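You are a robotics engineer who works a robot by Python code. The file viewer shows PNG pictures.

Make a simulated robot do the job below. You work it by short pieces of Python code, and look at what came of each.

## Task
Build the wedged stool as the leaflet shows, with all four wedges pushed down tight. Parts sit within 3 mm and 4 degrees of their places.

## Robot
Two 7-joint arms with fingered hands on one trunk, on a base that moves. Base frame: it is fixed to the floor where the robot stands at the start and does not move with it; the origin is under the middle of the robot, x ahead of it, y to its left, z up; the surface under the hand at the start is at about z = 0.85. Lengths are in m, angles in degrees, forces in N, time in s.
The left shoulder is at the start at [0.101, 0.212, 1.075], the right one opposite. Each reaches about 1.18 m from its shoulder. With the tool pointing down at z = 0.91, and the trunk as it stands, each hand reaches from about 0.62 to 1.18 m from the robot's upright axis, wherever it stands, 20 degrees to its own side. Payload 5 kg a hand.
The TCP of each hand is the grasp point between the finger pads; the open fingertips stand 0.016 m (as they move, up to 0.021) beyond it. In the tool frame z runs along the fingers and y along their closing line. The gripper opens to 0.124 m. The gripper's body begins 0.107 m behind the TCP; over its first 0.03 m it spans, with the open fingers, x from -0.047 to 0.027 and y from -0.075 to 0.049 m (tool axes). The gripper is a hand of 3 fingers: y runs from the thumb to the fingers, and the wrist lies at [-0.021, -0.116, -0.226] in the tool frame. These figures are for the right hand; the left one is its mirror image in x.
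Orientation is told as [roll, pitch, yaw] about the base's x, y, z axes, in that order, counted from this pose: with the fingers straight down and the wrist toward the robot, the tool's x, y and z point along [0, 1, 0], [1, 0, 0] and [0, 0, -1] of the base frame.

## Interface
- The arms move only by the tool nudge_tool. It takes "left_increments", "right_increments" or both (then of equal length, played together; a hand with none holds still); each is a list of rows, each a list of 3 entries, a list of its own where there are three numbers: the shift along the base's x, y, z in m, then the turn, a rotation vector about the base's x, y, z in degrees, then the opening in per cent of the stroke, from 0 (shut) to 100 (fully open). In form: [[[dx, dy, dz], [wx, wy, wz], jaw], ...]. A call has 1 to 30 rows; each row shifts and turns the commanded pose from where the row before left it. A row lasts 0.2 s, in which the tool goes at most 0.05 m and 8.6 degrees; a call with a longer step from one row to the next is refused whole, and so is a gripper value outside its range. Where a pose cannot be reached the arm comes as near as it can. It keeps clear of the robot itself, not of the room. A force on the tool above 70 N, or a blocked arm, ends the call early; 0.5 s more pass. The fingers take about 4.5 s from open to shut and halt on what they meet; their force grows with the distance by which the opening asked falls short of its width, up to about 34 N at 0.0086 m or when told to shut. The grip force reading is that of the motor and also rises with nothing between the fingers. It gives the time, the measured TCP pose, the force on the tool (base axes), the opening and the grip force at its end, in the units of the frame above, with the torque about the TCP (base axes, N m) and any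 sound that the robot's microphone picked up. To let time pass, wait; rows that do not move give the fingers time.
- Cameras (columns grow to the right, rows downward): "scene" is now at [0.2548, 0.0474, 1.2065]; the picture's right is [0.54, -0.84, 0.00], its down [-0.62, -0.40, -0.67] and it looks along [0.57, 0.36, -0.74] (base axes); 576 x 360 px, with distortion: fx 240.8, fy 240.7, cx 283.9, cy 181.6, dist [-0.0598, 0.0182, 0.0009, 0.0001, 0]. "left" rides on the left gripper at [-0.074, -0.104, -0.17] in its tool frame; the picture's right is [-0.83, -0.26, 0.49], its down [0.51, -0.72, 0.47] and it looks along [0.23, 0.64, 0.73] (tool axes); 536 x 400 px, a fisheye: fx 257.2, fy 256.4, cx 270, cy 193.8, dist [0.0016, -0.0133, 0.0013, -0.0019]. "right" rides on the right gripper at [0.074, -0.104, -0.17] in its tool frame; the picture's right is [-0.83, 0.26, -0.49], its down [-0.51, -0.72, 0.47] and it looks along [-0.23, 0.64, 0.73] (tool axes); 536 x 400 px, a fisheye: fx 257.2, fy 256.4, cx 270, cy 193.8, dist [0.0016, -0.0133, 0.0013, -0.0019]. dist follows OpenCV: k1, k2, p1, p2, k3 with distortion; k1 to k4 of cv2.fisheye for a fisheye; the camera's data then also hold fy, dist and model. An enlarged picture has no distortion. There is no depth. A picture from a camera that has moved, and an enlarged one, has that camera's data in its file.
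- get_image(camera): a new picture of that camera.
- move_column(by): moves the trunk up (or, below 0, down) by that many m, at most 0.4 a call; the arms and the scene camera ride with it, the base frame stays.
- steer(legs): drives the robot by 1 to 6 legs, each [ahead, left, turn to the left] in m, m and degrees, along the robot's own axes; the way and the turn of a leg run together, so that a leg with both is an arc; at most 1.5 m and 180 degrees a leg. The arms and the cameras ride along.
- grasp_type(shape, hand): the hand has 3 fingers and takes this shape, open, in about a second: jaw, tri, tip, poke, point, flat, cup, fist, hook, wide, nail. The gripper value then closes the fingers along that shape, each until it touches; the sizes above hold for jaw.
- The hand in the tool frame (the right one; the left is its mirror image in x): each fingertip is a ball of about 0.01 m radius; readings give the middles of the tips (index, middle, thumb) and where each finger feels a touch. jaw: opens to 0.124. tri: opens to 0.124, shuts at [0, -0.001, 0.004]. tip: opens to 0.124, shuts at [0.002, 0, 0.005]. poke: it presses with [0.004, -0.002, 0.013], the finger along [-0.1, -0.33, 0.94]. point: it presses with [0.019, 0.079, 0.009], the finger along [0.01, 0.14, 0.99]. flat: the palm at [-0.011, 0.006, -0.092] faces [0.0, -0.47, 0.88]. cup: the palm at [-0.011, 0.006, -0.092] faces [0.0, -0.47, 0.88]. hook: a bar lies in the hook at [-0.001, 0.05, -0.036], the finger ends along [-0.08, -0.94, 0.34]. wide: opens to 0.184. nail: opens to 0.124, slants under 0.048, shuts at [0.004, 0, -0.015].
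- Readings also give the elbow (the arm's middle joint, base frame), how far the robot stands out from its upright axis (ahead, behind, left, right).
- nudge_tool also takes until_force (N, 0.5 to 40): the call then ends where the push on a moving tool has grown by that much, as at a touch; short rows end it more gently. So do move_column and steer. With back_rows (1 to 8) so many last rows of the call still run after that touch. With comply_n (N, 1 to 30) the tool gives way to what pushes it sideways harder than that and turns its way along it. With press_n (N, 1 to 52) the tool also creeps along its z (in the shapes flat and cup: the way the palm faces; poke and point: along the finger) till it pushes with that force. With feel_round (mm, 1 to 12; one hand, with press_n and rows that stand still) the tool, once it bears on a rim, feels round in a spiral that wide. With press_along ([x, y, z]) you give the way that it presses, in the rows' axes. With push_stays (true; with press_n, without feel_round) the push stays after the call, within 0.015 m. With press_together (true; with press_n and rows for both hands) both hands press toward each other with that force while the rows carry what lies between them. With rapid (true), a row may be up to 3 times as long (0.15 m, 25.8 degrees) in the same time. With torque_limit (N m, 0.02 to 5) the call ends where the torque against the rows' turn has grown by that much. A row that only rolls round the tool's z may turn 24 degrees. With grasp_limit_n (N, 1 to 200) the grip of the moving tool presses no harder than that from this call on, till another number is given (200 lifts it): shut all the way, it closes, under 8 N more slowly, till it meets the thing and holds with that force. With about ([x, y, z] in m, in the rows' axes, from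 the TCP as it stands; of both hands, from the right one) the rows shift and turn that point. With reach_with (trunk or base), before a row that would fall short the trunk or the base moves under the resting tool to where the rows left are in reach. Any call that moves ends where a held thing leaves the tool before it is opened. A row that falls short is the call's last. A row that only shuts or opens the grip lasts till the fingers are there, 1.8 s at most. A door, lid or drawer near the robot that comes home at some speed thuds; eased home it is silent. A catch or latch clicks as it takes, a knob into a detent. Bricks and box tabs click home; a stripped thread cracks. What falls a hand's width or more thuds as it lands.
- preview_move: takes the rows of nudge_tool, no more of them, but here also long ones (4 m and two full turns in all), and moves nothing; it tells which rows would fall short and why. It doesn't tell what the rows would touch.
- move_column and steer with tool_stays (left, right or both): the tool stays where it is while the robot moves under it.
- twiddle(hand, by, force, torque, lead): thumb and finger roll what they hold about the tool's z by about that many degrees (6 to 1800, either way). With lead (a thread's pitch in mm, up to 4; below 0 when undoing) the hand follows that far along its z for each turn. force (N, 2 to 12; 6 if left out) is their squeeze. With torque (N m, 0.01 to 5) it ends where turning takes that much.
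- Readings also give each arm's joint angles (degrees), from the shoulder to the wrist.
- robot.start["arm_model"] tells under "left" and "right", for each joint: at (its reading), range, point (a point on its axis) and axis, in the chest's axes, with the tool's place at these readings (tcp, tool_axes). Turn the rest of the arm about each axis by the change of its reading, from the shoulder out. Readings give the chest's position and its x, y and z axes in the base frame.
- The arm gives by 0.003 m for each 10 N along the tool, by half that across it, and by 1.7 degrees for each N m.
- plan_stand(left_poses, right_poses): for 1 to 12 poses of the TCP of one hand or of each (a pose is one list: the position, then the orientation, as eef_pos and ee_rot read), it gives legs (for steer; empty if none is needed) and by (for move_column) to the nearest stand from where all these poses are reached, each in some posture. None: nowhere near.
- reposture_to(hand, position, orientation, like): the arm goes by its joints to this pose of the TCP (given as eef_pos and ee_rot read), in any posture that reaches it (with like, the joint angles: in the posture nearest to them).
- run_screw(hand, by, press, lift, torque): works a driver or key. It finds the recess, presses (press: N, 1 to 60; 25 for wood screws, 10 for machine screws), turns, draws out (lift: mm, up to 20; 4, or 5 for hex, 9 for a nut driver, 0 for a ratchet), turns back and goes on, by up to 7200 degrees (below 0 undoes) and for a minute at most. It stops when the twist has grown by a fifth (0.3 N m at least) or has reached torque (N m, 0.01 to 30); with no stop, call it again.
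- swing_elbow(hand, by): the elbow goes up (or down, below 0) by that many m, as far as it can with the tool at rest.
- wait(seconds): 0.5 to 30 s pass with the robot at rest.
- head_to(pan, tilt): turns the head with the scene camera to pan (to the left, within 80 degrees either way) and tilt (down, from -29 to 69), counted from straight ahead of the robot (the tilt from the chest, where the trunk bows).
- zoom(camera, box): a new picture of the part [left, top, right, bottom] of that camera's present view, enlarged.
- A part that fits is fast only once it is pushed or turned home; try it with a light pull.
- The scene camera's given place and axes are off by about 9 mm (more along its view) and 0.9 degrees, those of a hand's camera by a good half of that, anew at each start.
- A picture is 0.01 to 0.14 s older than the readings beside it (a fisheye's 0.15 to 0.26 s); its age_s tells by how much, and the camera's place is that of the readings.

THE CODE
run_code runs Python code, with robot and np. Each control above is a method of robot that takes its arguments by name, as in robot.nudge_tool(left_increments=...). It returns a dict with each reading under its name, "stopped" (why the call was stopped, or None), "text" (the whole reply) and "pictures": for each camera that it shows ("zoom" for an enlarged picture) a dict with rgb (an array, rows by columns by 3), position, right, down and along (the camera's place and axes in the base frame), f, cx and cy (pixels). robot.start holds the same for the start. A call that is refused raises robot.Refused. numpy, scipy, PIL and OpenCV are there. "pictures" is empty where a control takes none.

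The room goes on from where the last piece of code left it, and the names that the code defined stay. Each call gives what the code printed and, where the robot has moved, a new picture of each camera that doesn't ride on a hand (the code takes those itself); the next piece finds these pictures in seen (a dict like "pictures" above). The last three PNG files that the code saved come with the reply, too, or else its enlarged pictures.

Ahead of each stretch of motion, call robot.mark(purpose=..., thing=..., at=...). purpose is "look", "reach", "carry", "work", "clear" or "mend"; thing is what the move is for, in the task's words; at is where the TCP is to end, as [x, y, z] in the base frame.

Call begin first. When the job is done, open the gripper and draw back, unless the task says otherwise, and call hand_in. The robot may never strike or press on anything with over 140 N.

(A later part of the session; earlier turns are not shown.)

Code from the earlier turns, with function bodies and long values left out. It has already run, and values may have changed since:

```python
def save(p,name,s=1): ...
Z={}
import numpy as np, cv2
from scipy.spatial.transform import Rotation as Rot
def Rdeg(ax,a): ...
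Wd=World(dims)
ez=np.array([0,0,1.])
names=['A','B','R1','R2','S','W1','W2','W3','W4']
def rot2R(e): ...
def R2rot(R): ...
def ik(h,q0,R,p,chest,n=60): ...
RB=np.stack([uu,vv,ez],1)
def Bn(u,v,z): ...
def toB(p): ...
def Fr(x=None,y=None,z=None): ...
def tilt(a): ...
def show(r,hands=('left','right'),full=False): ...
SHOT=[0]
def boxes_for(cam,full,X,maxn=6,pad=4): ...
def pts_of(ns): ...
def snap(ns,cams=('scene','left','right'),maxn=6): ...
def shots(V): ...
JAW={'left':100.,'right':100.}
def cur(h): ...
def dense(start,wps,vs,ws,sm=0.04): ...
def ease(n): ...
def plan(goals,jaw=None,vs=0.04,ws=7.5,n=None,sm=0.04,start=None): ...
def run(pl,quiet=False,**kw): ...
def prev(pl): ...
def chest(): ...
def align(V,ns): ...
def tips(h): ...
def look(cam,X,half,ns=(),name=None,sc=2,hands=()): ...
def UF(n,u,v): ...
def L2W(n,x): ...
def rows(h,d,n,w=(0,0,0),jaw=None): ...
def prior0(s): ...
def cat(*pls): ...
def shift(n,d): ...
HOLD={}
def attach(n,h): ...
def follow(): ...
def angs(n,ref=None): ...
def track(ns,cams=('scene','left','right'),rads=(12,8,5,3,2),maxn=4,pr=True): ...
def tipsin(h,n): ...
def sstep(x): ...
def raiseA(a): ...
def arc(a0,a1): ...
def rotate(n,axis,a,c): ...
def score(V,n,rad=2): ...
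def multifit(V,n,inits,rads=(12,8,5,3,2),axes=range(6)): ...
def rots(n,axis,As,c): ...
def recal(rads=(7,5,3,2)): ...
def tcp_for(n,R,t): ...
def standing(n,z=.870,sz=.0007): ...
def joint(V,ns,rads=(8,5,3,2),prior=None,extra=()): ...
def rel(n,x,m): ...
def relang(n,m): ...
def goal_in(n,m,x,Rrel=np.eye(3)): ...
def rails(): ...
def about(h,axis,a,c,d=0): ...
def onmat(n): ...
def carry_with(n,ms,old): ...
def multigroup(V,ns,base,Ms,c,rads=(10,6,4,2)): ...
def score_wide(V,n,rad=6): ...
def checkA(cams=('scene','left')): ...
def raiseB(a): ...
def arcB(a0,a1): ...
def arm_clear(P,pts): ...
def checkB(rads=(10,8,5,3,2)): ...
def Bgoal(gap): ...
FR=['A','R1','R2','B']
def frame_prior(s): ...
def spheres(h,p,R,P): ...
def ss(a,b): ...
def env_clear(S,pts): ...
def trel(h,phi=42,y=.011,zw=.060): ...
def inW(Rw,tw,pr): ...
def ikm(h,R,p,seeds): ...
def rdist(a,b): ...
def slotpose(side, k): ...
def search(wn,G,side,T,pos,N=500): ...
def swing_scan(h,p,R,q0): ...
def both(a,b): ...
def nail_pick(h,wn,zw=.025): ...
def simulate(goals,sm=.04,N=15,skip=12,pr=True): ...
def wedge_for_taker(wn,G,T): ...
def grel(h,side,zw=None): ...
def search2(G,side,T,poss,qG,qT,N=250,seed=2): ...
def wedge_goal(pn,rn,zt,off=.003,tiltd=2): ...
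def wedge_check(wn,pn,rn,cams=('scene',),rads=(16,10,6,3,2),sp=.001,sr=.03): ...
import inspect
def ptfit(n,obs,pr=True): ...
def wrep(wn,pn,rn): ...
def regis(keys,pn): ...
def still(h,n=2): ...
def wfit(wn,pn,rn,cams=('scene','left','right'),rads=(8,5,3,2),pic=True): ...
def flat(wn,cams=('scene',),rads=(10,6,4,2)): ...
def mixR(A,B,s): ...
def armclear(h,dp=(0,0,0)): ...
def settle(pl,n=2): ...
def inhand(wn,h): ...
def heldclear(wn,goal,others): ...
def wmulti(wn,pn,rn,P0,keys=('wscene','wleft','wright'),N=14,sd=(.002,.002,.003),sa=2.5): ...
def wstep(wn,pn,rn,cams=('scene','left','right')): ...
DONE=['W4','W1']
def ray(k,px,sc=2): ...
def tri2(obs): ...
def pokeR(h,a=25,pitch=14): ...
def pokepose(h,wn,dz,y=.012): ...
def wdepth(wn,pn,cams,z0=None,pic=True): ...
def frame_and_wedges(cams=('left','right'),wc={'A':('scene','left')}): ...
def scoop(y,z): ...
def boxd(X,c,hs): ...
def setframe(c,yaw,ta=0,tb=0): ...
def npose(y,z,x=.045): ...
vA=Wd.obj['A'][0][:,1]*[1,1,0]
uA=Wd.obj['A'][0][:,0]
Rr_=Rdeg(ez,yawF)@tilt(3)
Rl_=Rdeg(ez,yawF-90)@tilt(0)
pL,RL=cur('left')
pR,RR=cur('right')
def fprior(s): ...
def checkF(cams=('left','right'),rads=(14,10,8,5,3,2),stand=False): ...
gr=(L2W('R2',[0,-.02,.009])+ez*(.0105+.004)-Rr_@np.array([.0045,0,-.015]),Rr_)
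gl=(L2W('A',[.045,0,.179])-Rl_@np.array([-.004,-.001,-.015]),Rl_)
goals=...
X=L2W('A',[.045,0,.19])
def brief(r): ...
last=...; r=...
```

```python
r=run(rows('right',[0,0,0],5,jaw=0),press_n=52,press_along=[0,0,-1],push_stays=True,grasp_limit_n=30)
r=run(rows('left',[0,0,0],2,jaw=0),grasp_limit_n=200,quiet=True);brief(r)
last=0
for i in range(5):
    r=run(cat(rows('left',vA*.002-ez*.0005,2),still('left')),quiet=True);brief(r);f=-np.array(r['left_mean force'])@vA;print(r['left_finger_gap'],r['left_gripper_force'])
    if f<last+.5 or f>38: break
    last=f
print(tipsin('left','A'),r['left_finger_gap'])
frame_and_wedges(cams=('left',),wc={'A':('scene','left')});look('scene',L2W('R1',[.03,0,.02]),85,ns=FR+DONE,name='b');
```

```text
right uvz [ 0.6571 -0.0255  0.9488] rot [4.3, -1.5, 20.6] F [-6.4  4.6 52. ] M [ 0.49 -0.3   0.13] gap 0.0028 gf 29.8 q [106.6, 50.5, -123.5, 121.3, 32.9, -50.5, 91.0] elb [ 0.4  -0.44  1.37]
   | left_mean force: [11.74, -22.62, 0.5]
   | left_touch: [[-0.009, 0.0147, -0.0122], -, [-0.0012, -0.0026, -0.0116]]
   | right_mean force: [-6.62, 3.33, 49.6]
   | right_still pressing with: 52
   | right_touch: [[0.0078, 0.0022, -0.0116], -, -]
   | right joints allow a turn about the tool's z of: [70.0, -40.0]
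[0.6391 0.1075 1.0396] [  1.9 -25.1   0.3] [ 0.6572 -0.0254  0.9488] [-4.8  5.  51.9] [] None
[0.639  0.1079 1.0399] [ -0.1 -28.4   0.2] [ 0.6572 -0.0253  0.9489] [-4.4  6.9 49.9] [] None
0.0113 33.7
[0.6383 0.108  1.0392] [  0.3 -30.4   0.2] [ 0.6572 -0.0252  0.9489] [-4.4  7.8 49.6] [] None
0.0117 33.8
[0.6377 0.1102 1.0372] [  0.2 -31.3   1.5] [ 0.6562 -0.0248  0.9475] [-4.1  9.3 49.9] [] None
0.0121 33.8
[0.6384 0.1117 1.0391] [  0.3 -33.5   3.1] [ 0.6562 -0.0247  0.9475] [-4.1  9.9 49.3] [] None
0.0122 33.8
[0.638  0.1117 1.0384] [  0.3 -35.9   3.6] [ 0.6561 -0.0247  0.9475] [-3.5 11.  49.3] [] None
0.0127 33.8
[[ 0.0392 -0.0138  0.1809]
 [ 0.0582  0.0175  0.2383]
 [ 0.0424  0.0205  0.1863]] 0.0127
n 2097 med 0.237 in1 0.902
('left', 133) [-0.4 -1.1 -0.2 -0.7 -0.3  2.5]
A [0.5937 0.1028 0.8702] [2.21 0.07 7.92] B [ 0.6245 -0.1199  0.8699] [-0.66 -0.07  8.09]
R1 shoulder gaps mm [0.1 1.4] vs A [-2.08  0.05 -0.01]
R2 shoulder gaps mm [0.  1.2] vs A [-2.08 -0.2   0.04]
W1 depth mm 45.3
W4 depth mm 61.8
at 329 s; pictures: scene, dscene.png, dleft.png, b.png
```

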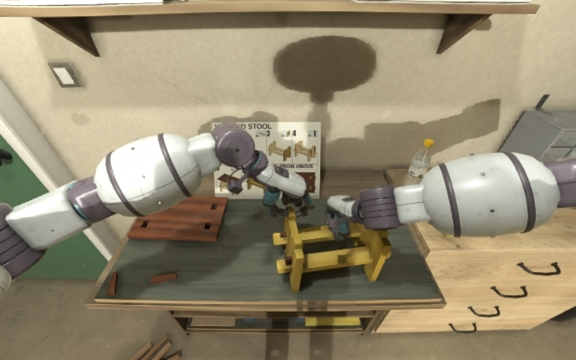

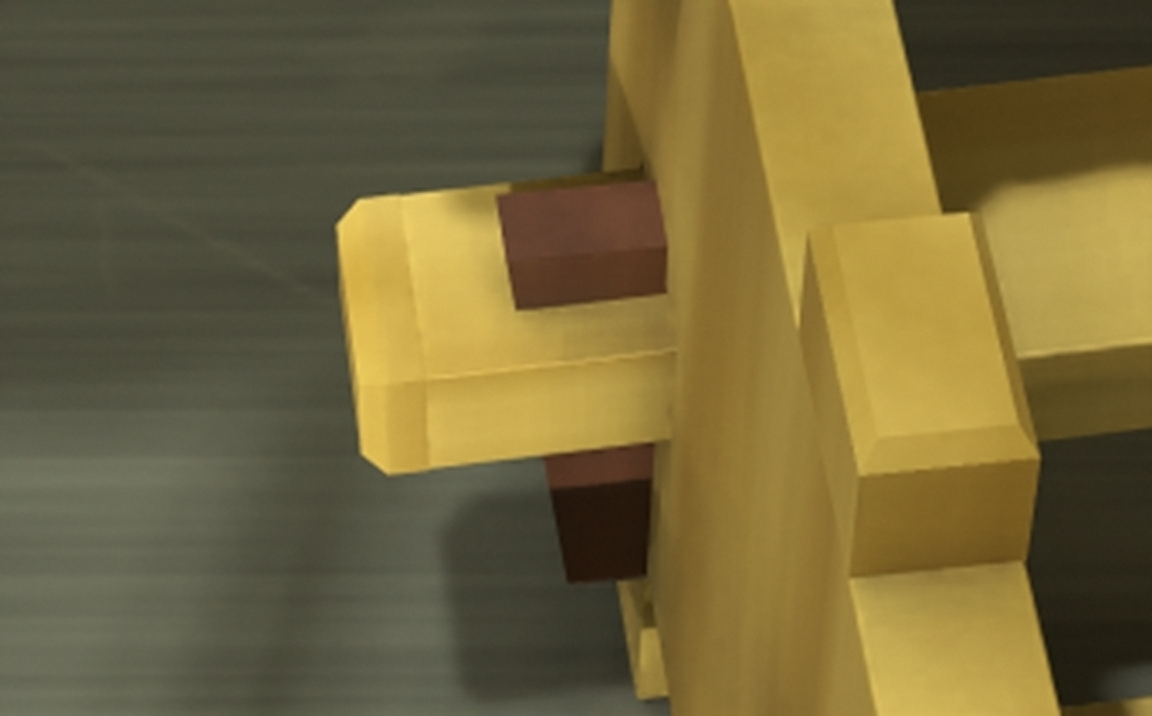

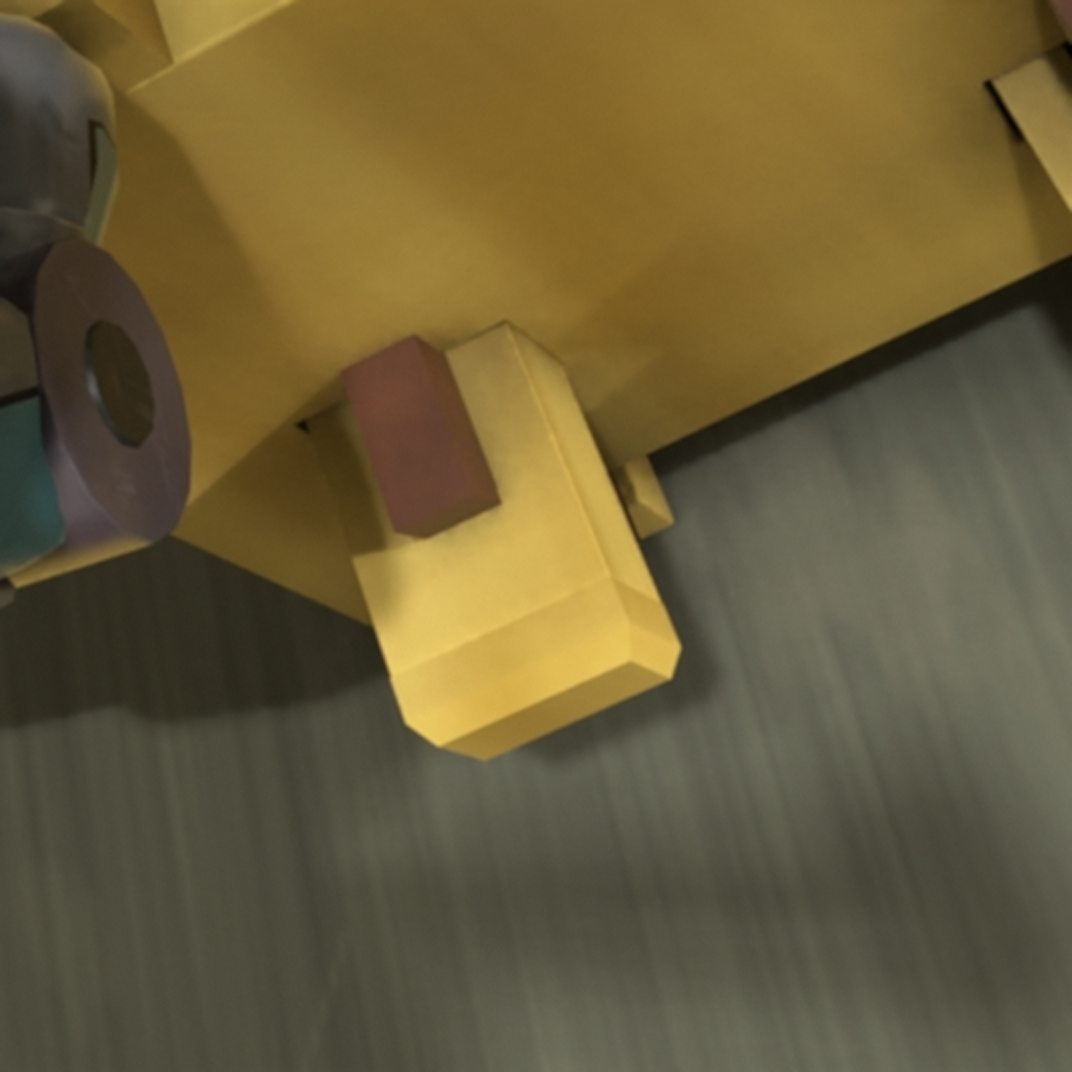

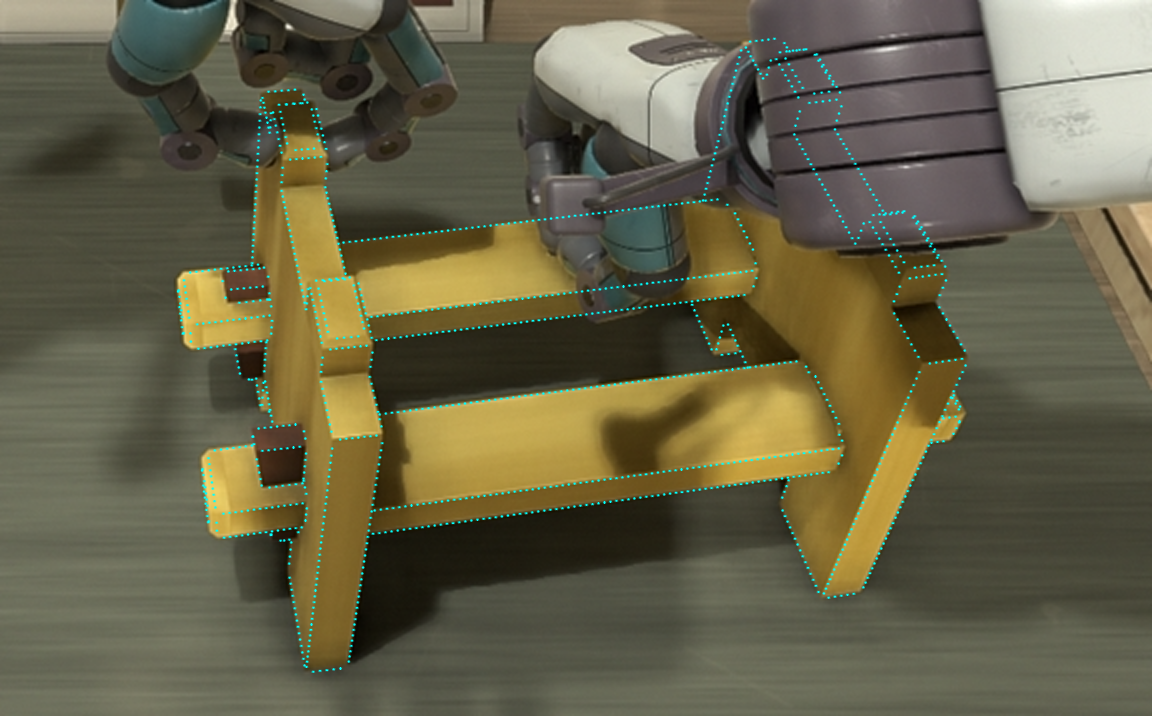

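```python
last=0
for i in range(4):
    r=run(cat(rows('left',vA*.002-ez*.0008,2),still('left')),quiet=True);brief(r);f=-np.array(r['left_mean force'])@vA;print(r['left_finger_gap'],r.get('left_touch'))
    if f<last-3 or f>43: break
    last=f
print(tipsin('left','A'),r['left_finger_gap'])
frame_and_wedges(cams=('left',),wc={'A':('scene','left')});look('scene',L2W('R1',[.03,0,.02]),85,ns=FR+DONE,name='b');
```

```text
[0.6371 0.1165 1.0398] [ -0.2 -32.6   5.5] [ 0.6581 -0.0232  0.9488] [-1.1 11.8 49.5] [] None
0.0131 [[-0.0038, 0.019, -0.0114], None, [0.0002, 0.0006, -0.0108]]
[0.6371 0.117  1.0397] [ -0.1 -36.    7.8] [ 0.658  -0.0231  0.9487] [ 0.8 14.5 50.3] [] None
0.0136 [[-0.0036, 0.0197, -0.0105], None, [0.0009, 0.0017, -0.0107]]
[0.6358 0.1158 1.0391] [ -1.4 -38.1   7.3] [ 0.6578 -0.0229  0.9488] [ 0.8 15.2 49.6] [] None
0.0137 [[-0.0019, 0.0198, -0.01], None, [0.0021, 0.0019, -0.0114]]
[0.6366 0.1173 1.0385] [ -2.6 -42.1   8.6] [ 0.6557 -0.0219  0.9475] [-0.2 16.7 49.4] [] None
0.0137 [[-0.0017, 0.0202, -0.0102], None, [0.0017, 0.0039, -0.0108]]
[[ 0.0406 -0.0119  0.1815]
 [ 0.0573  0.0211  0.2383]
 [ 0.0418  0.0236  0.187 ]] 0.0137
n 2081 med 0.238 in1 0.889
('left', 136) [ 0.3 -0.8  0.1 -0.4 -0.8 -0.2]
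A [0.5934 0.1066 0.8702] [2.05 0.09 7.34] B [ 0.6224 -0.1188  0.8704] [-1.76 -0.14  8.  ]
R1 shoulder gaps mm [0.1 3. ] vs A [-1.99 -0.05  0.01]
R2 shoulder gaps mm [0. 2.] vs A [-1.97 -0.13  0.08]
W1 depth mm 45.2
W4 depth mm 61.5
at 333 s; pictures: scene, dscene.png, dleft.png, b.png
```

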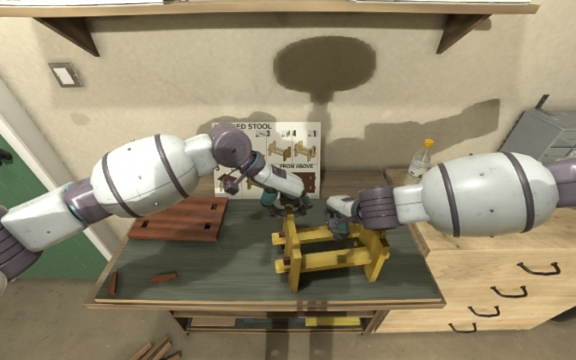

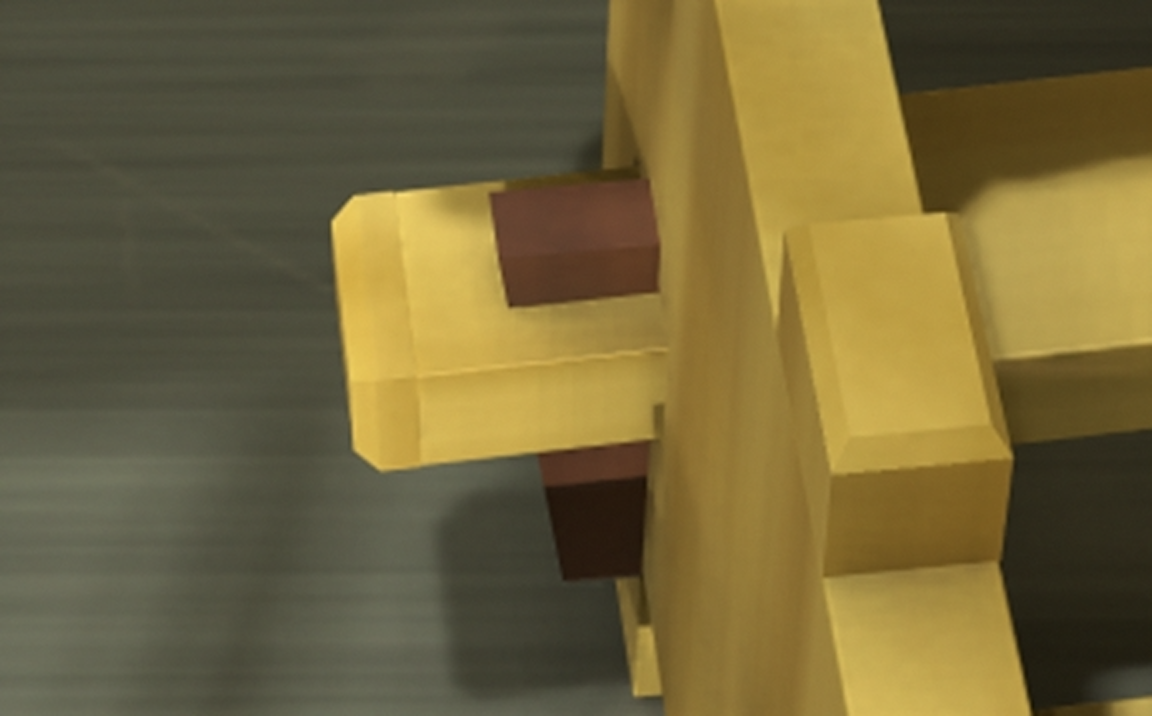

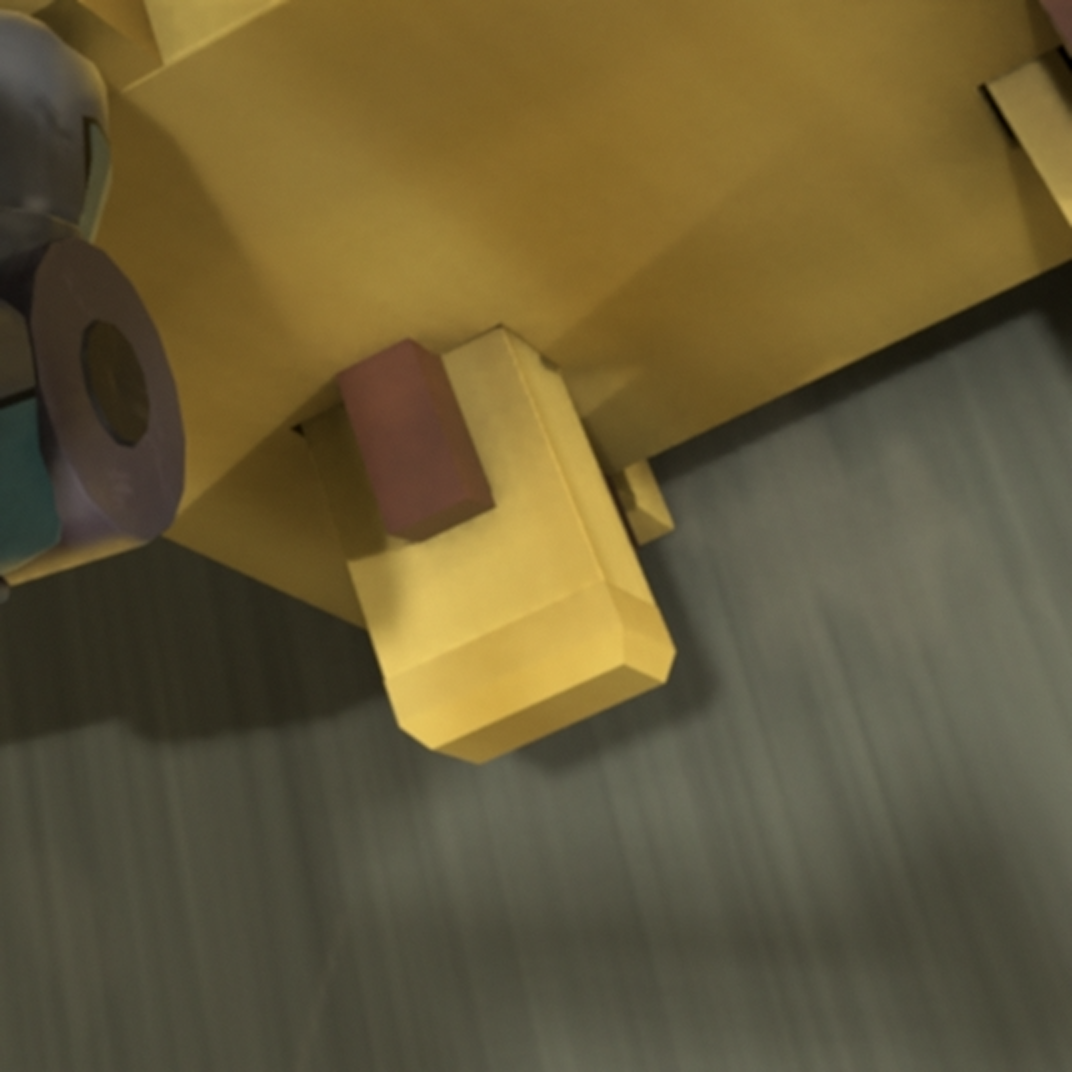

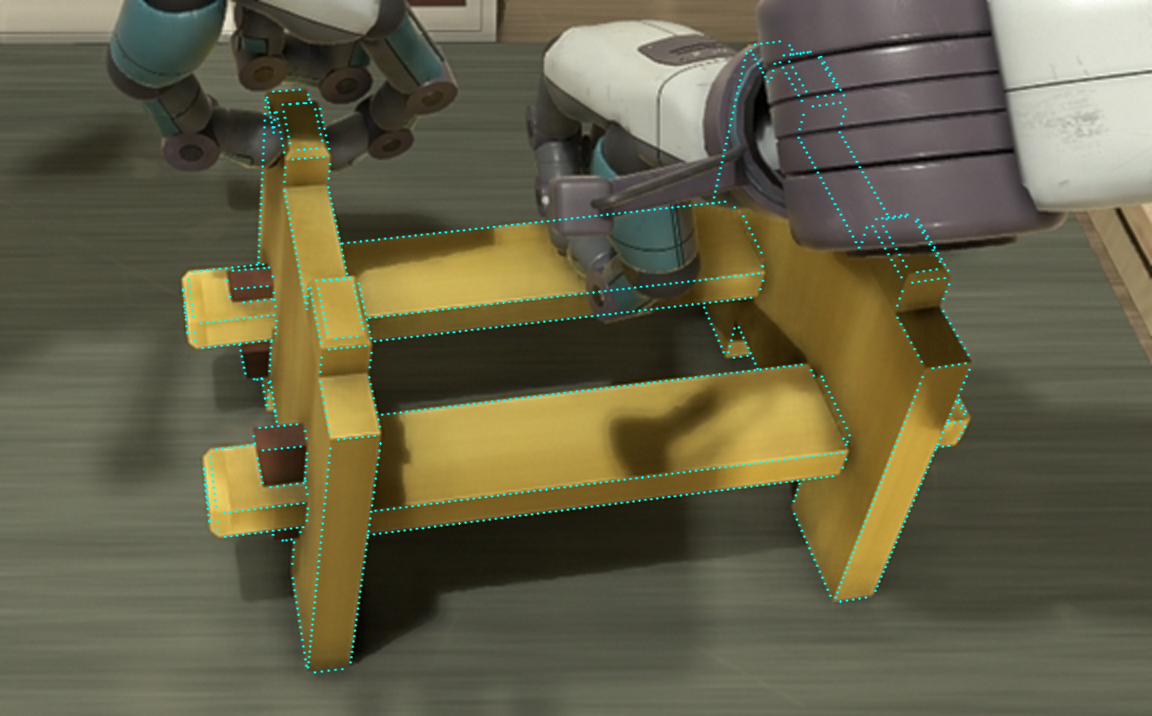

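```python
r=run(cat(rows('left',-vA*.024+ez*.004,6),still('left')),quiet=True);brief(r)
r=run(rows('right',[0,0,0],4,jaw=0),press_n=20,press_along=[0,0,-1],push_stays=True);brief(r)
frame_and_wedges(cams=('left',),wc={'A':('scene','left')});look('scene',L2W('R1',[.03,0,.02]),85,ns=FR+DONE,name='b');look('right',L2W('R2',[0,.1,0]),30,ns=[],name='c');
```

```text
[0.6403 0.1094 1.0394] [-3.3 -3.1  5.1] [ 0.6571 -0.0235  0.9477] [-2.9  4.7 50.3] [] None
right uvz [ 0.6568 -0.0234  0.9503] rot [3.6, -0.8, 20.5] F [ 0.1  7.4 19.6] M [ 0.2  -0.12  0.04] gap 0.0001 gf 30.0 q [107.0, 50.4, -123.2, 121.5, 34.1, -51.4, 90.2] elb [ 0.4  -0.44  1.37]
   | left_mean force: [-4.5, -2.9, 6.98]
   | left_touch: [[-0.002, 0.013, -0.0095], -, [0.0002, -0.005, -0.0102]]
   | right_mean force: [-2.17, 6.2, 29.18]
   | right_still pressing with: 20
   | right_touch: [[0.0055, 0.002, -0.0106], -, -]
   | right joints allow a turn about the tool's z of: [70.0, -40.0]
[0.6412 0.1078 1.0399] [-5.2 -1.2  7. ] [ 0.6568 -0.0234  0.9503] [ 0.1  6.6 29.2] [] None
n 2057 med 0.248 in1 0.9
('left', 139) [-0.2  1.3  0.9 -2.2  0.3  0.4]
A [0.5953 0.106  0.8702] [2.34 0.78 6.99] B [ 0.6233 -0.119   0.8688] [0.09 0.   8.11]
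R1 shoulder gaps mm [0.2 4.9] vs A [-1.94  0.03 -0.1 ]
R2 shoulder gaps mm [0.1 3.2] vs A [-2.14 -0.12 -0.08]
W1 depth mm 45.3
W4 depth mm 61.9
at 336 s; pictures: scene, dleft.png, b.png, c.png
```

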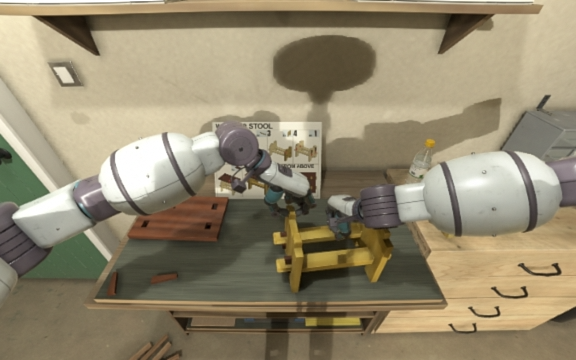

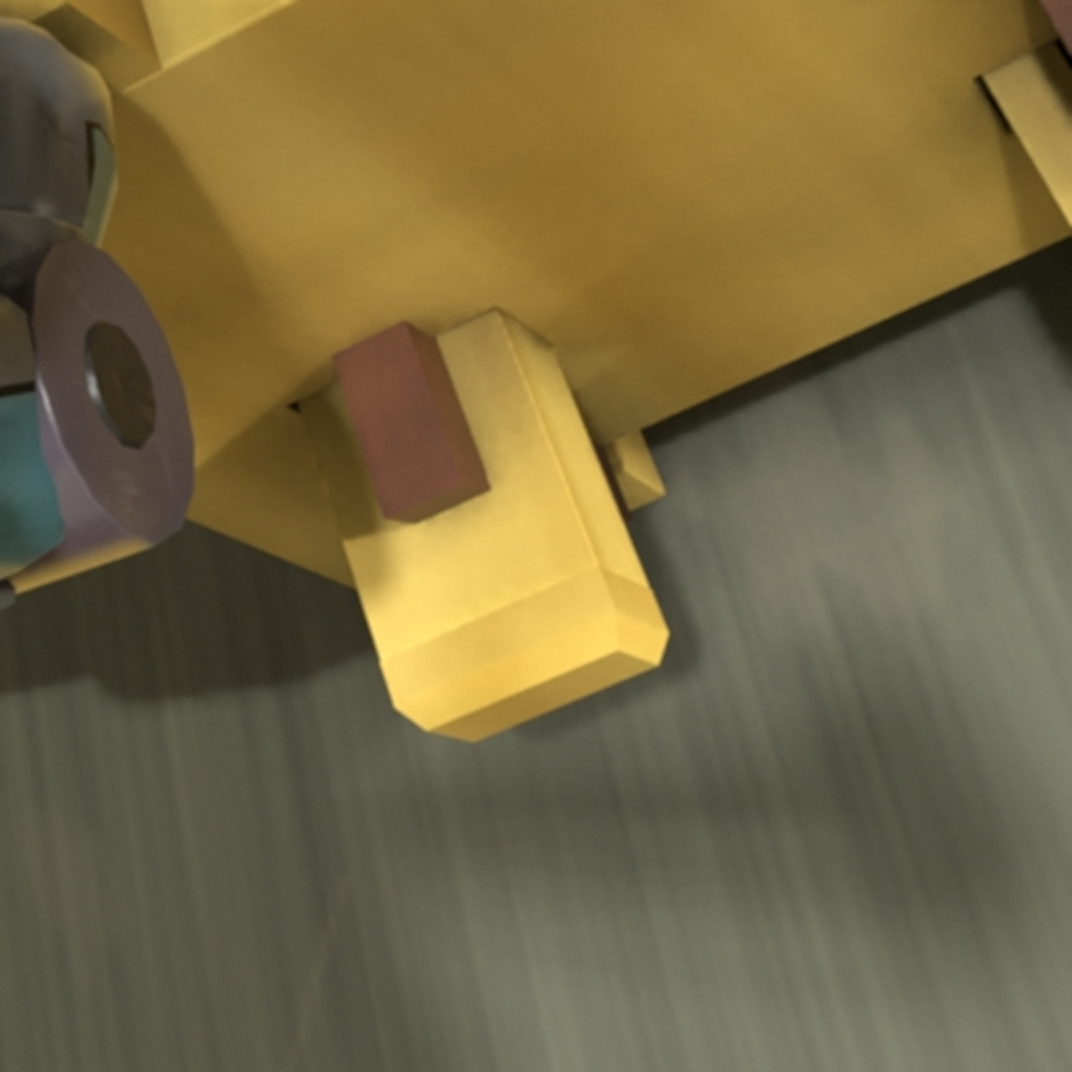

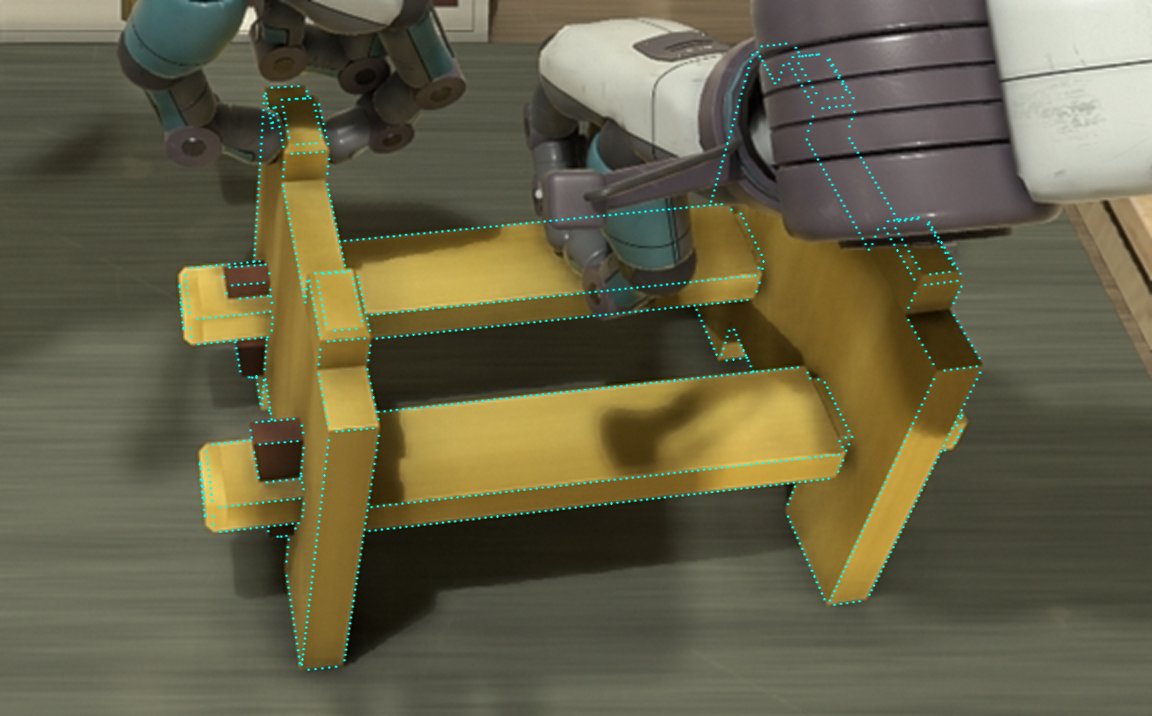

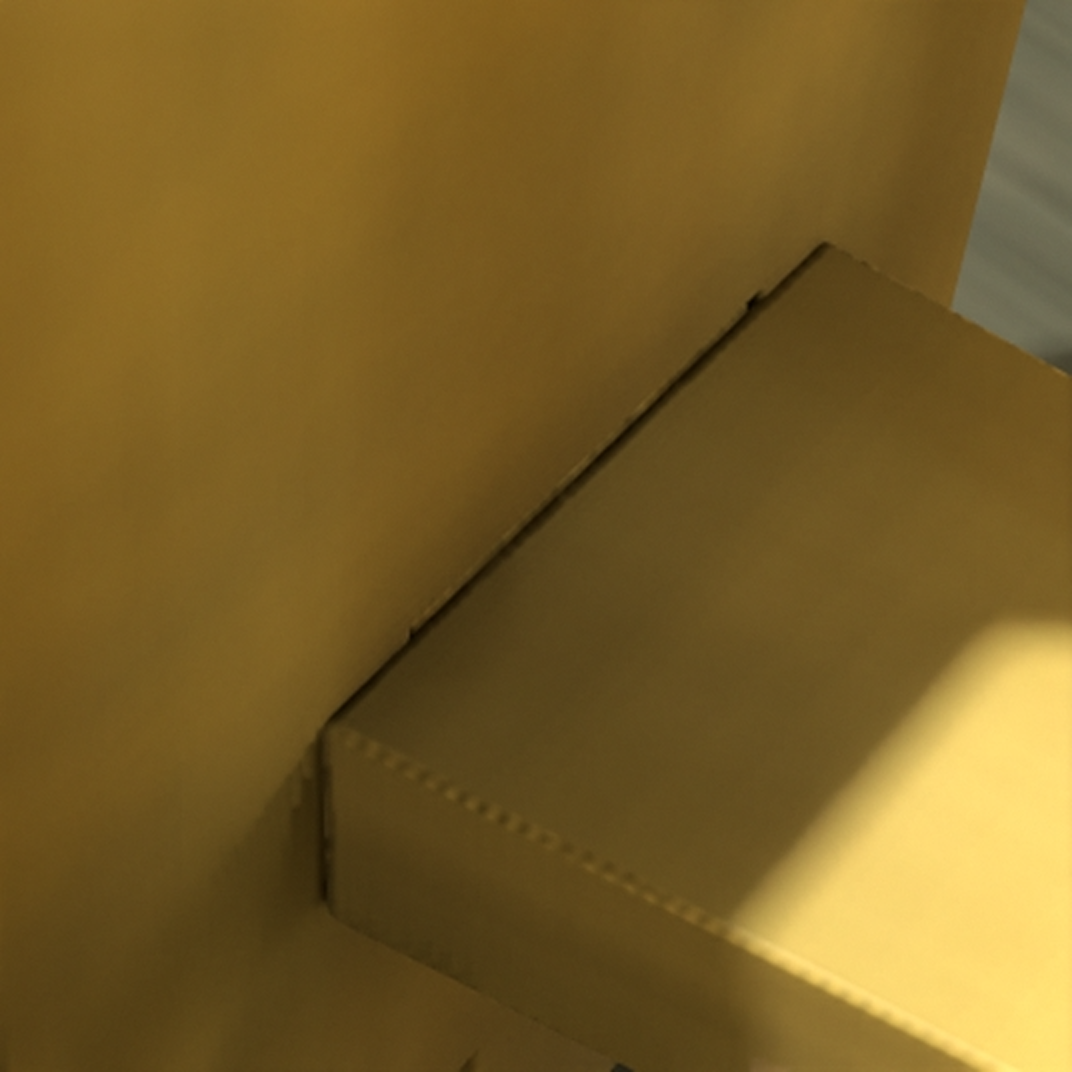

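```python
look('left',L2W('A',[.045,.028,.085]),22,ns=[],name='a');look('left',L2W('A',[-.045,.028,.085]),26,ns=[],name='b');look('right',L2W('R1',[0,.1,0]),30,ns=[],name='c');
regis('ab','A');save(Wd.draw(Z['a'],[],2),'a.png');save(Wd.draw(Z['b'],[],2),'b.png');save(Wd.draw(Z['c'],[],2),'c.png')
```

```text
at 336 s; pictures: a.png, b.png, c.png
```

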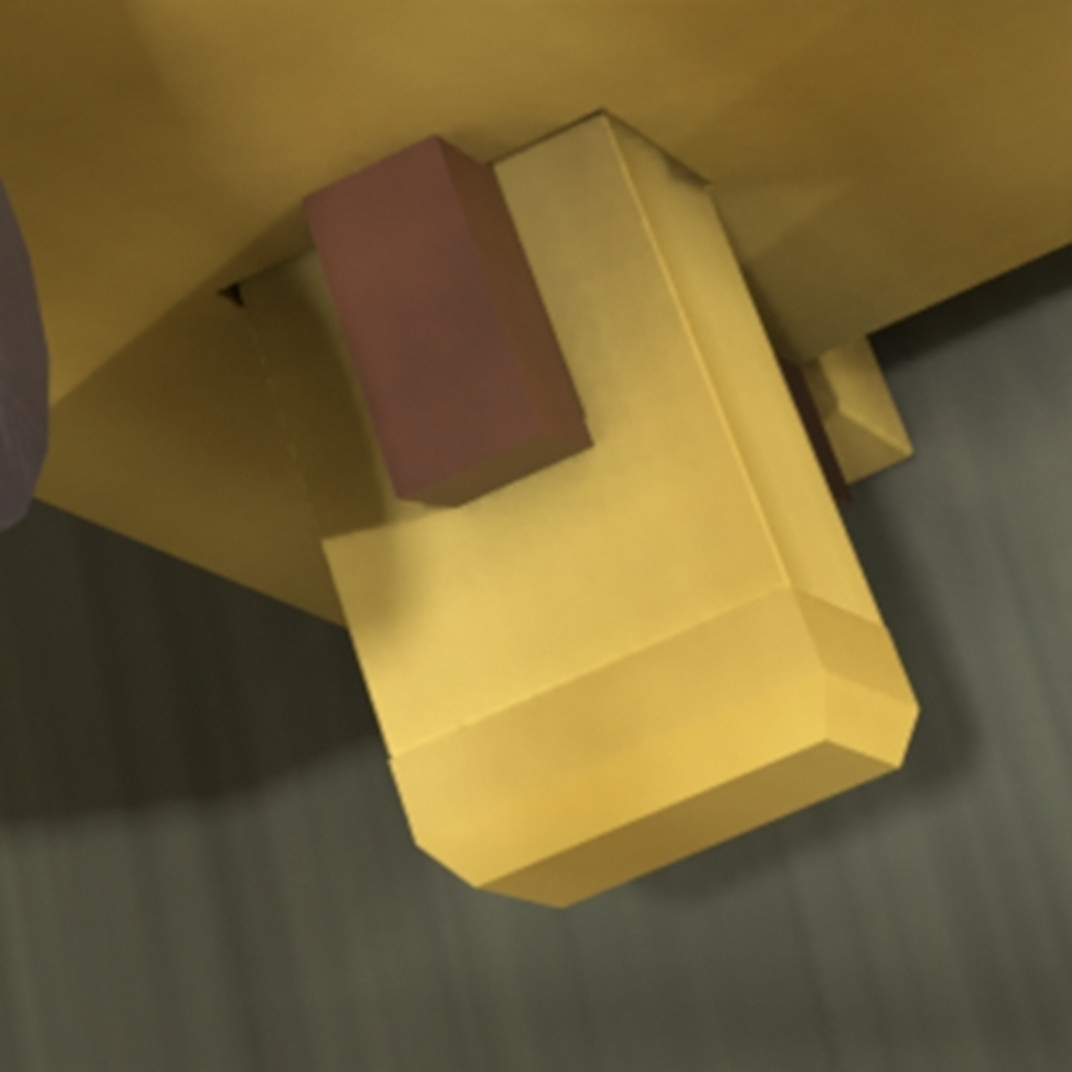

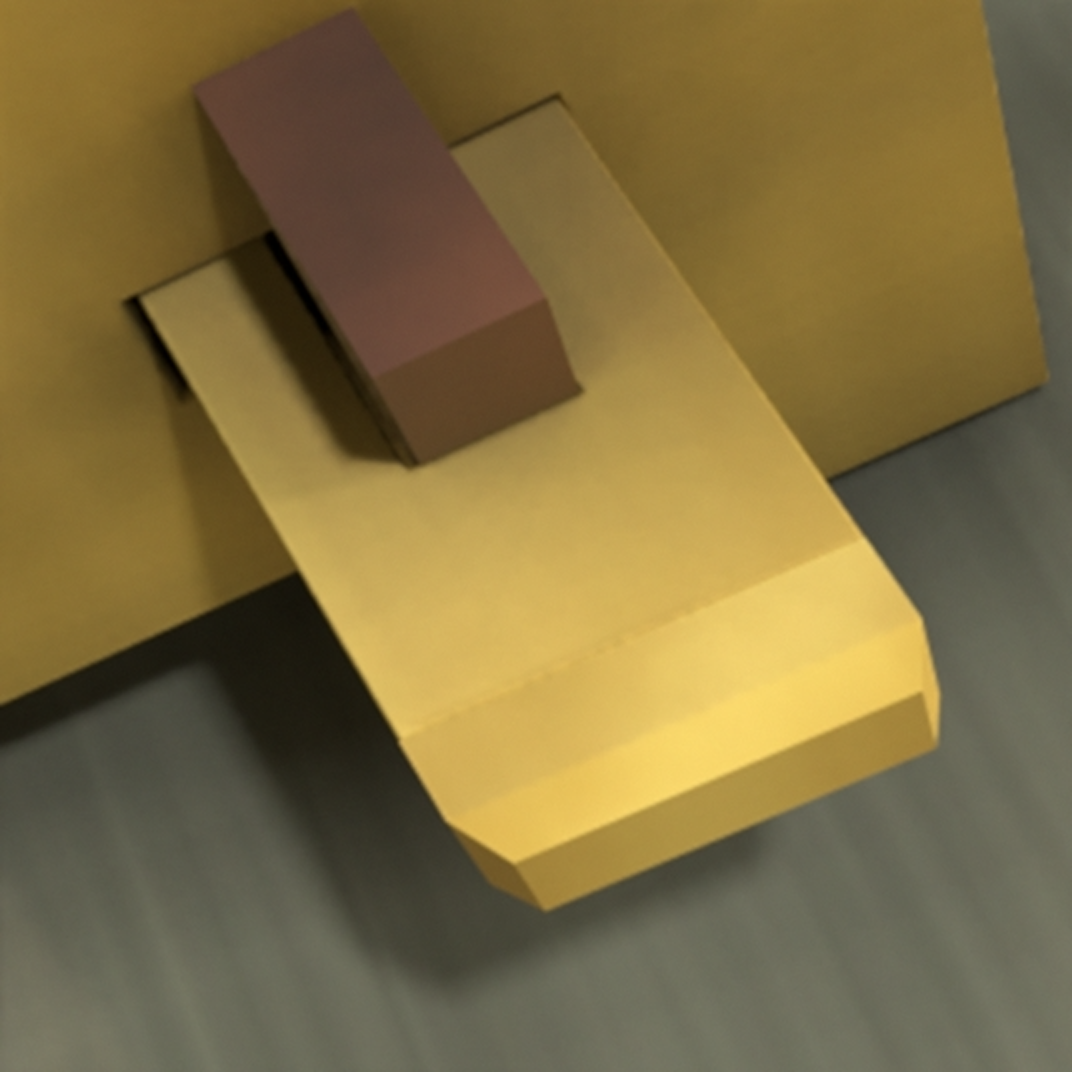

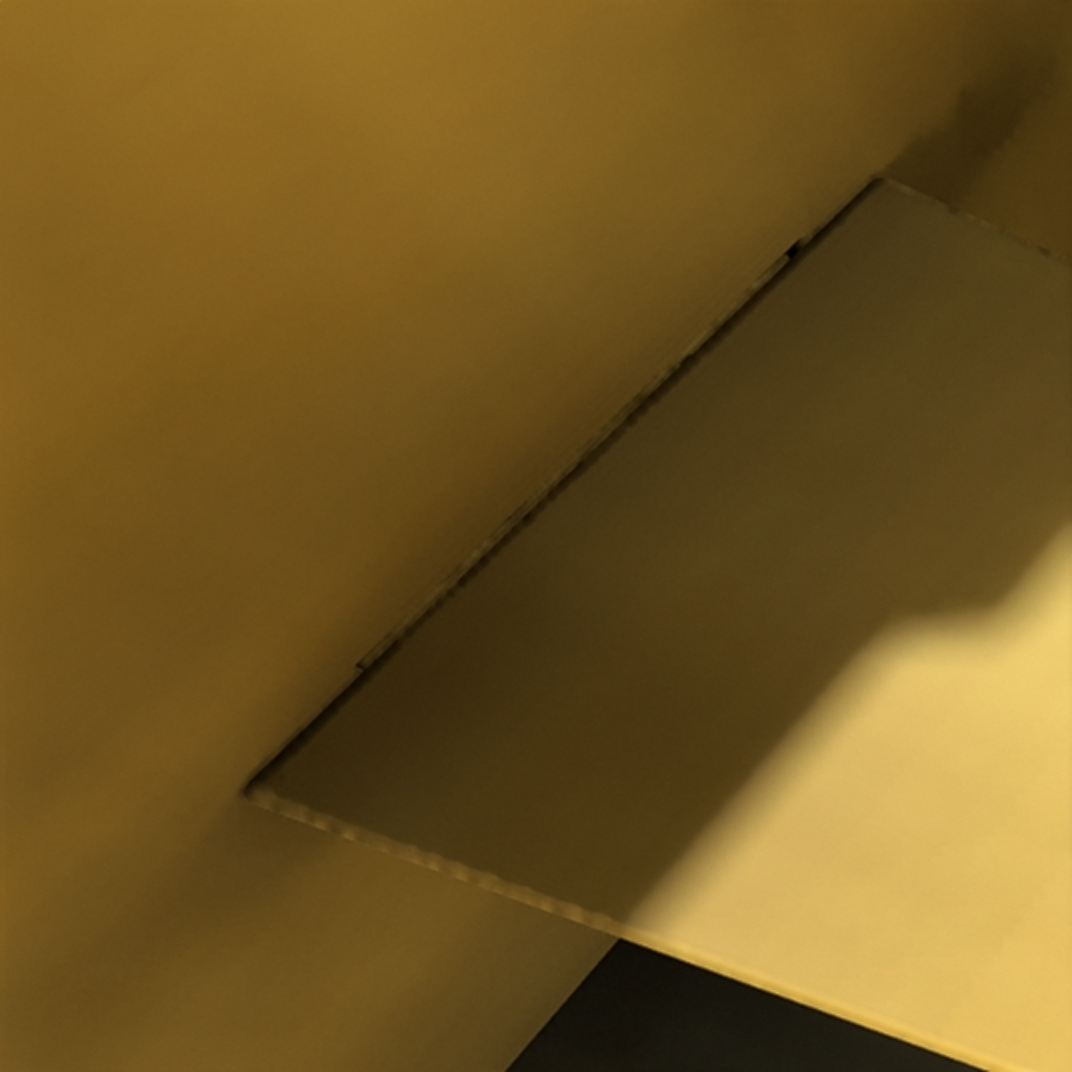

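```python
import inspect
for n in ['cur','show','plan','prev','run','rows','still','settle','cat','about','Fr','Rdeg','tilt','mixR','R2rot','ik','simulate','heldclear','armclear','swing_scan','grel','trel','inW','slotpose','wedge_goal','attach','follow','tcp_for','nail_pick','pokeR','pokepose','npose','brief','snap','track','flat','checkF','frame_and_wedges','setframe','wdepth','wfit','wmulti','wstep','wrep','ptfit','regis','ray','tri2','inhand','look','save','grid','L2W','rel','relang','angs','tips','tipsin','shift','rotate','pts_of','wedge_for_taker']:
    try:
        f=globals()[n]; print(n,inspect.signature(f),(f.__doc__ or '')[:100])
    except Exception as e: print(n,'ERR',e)
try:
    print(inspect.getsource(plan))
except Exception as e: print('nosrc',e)
print(names, FR, HOLD, JAW)
for k in Wd.obj: print(k, np.round(toB(Wd.obj[k][0]),4) if np.shape(Wd.obj[k][0])==(3,) else Wd.obj[k])
```

```text
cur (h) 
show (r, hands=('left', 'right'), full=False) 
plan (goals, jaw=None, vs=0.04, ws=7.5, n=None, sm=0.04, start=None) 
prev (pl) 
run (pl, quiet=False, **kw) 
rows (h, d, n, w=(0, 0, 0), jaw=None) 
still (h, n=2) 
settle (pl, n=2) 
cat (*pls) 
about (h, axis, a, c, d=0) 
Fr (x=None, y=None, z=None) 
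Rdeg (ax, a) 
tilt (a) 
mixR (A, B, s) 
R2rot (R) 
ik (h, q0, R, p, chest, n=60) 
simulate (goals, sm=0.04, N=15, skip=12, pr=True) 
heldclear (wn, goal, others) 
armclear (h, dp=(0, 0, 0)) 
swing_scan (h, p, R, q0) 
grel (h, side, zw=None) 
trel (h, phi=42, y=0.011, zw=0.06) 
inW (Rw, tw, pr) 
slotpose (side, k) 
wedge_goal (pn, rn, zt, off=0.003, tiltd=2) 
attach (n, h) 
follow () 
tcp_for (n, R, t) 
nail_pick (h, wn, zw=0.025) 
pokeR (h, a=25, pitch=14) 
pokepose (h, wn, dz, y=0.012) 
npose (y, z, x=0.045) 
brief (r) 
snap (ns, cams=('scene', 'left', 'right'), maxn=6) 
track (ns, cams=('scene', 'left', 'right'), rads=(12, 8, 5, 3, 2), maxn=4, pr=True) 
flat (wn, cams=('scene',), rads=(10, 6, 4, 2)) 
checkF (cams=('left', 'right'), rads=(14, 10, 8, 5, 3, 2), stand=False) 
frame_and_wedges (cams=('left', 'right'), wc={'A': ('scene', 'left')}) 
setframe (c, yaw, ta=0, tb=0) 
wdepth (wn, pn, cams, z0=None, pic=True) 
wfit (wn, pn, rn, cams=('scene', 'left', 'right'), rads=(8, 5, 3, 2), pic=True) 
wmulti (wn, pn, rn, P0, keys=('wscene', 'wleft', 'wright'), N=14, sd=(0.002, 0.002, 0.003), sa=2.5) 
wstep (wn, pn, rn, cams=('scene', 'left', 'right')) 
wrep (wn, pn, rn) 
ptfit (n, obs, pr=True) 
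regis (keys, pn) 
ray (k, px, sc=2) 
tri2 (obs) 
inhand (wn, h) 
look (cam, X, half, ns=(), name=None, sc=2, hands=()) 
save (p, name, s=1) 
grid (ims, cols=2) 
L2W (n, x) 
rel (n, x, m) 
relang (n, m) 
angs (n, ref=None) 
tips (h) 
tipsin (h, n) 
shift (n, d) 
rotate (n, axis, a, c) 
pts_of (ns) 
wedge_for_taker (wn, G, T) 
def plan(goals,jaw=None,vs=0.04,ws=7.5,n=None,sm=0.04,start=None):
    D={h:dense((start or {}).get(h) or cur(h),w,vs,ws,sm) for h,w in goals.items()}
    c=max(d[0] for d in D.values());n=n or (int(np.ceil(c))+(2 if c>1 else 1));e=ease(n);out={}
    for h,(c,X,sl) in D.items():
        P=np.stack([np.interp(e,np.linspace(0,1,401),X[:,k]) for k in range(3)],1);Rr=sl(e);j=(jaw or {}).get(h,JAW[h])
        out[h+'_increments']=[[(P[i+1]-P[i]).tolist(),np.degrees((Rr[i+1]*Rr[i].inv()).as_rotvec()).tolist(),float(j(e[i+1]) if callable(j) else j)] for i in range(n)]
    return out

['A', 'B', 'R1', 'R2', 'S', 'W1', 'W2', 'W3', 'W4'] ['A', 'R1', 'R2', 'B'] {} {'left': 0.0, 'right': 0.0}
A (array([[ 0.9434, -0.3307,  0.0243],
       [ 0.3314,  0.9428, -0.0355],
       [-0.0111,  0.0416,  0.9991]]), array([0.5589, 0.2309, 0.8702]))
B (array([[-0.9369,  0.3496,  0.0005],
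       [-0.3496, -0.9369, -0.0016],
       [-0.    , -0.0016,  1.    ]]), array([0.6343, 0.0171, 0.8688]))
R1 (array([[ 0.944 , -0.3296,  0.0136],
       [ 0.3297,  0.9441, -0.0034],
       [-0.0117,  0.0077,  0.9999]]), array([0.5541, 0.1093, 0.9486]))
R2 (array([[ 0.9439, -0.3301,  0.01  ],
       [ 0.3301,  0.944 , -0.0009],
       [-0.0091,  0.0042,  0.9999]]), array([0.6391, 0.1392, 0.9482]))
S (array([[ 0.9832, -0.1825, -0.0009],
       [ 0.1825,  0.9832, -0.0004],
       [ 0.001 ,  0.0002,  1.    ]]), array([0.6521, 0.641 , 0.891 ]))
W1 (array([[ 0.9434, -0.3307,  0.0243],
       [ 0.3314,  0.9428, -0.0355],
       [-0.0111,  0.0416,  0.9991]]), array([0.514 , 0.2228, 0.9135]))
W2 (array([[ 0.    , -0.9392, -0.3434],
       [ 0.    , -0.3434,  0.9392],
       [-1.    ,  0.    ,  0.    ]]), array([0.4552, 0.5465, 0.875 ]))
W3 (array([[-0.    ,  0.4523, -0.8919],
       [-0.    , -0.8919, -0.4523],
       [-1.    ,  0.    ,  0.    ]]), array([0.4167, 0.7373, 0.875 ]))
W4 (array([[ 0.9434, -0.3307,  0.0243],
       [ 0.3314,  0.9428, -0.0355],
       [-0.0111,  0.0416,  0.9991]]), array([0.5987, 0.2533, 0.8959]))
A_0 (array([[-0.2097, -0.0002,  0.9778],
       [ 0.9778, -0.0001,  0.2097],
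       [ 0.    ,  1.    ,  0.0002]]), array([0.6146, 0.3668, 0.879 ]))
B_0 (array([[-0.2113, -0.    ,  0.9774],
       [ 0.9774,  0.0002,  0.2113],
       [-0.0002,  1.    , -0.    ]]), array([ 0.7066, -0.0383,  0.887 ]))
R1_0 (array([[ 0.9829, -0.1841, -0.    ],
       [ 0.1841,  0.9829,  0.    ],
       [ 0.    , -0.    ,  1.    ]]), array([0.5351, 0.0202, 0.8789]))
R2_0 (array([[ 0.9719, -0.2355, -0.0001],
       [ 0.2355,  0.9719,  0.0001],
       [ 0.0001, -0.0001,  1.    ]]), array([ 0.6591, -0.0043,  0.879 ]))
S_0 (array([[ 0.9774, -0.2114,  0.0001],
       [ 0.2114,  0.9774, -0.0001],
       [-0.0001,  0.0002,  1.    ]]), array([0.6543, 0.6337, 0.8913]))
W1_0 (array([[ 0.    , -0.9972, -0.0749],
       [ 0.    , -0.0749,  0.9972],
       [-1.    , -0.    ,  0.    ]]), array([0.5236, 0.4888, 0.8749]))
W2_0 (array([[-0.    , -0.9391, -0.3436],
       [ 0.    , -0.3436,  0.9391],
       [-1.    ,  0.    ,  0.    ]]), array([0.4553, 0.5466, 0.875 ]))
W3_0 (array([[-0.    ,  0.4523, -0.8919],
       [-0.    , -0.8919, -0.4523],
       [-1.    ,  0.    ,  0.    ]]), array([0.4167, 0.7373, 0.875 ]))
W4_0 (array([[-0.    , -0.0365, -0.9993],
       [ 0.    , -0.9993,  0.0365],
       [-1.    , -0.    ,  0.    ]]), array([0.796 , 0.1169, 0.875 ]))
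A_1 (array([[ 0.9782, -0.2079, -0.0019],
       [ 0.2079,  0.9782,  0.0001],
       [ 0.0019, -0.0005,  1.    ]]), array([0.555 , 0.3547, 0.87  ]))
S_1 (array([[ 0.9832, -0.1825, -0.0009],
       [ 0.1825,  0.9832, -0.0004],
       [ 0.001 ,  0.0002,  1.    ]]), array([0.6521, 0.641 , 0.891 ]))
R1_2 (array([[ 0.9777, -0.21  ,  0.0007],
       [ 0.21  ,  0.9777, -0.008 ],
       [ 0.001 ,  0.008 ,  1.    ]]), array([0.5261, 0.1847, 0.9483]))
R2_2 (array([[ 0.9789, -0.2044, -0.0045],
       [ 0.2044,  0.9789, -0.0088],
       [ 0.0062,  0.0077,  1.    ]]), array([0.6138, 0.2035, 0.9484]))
at 336 s; pictures: none, as the robot has not moved
```

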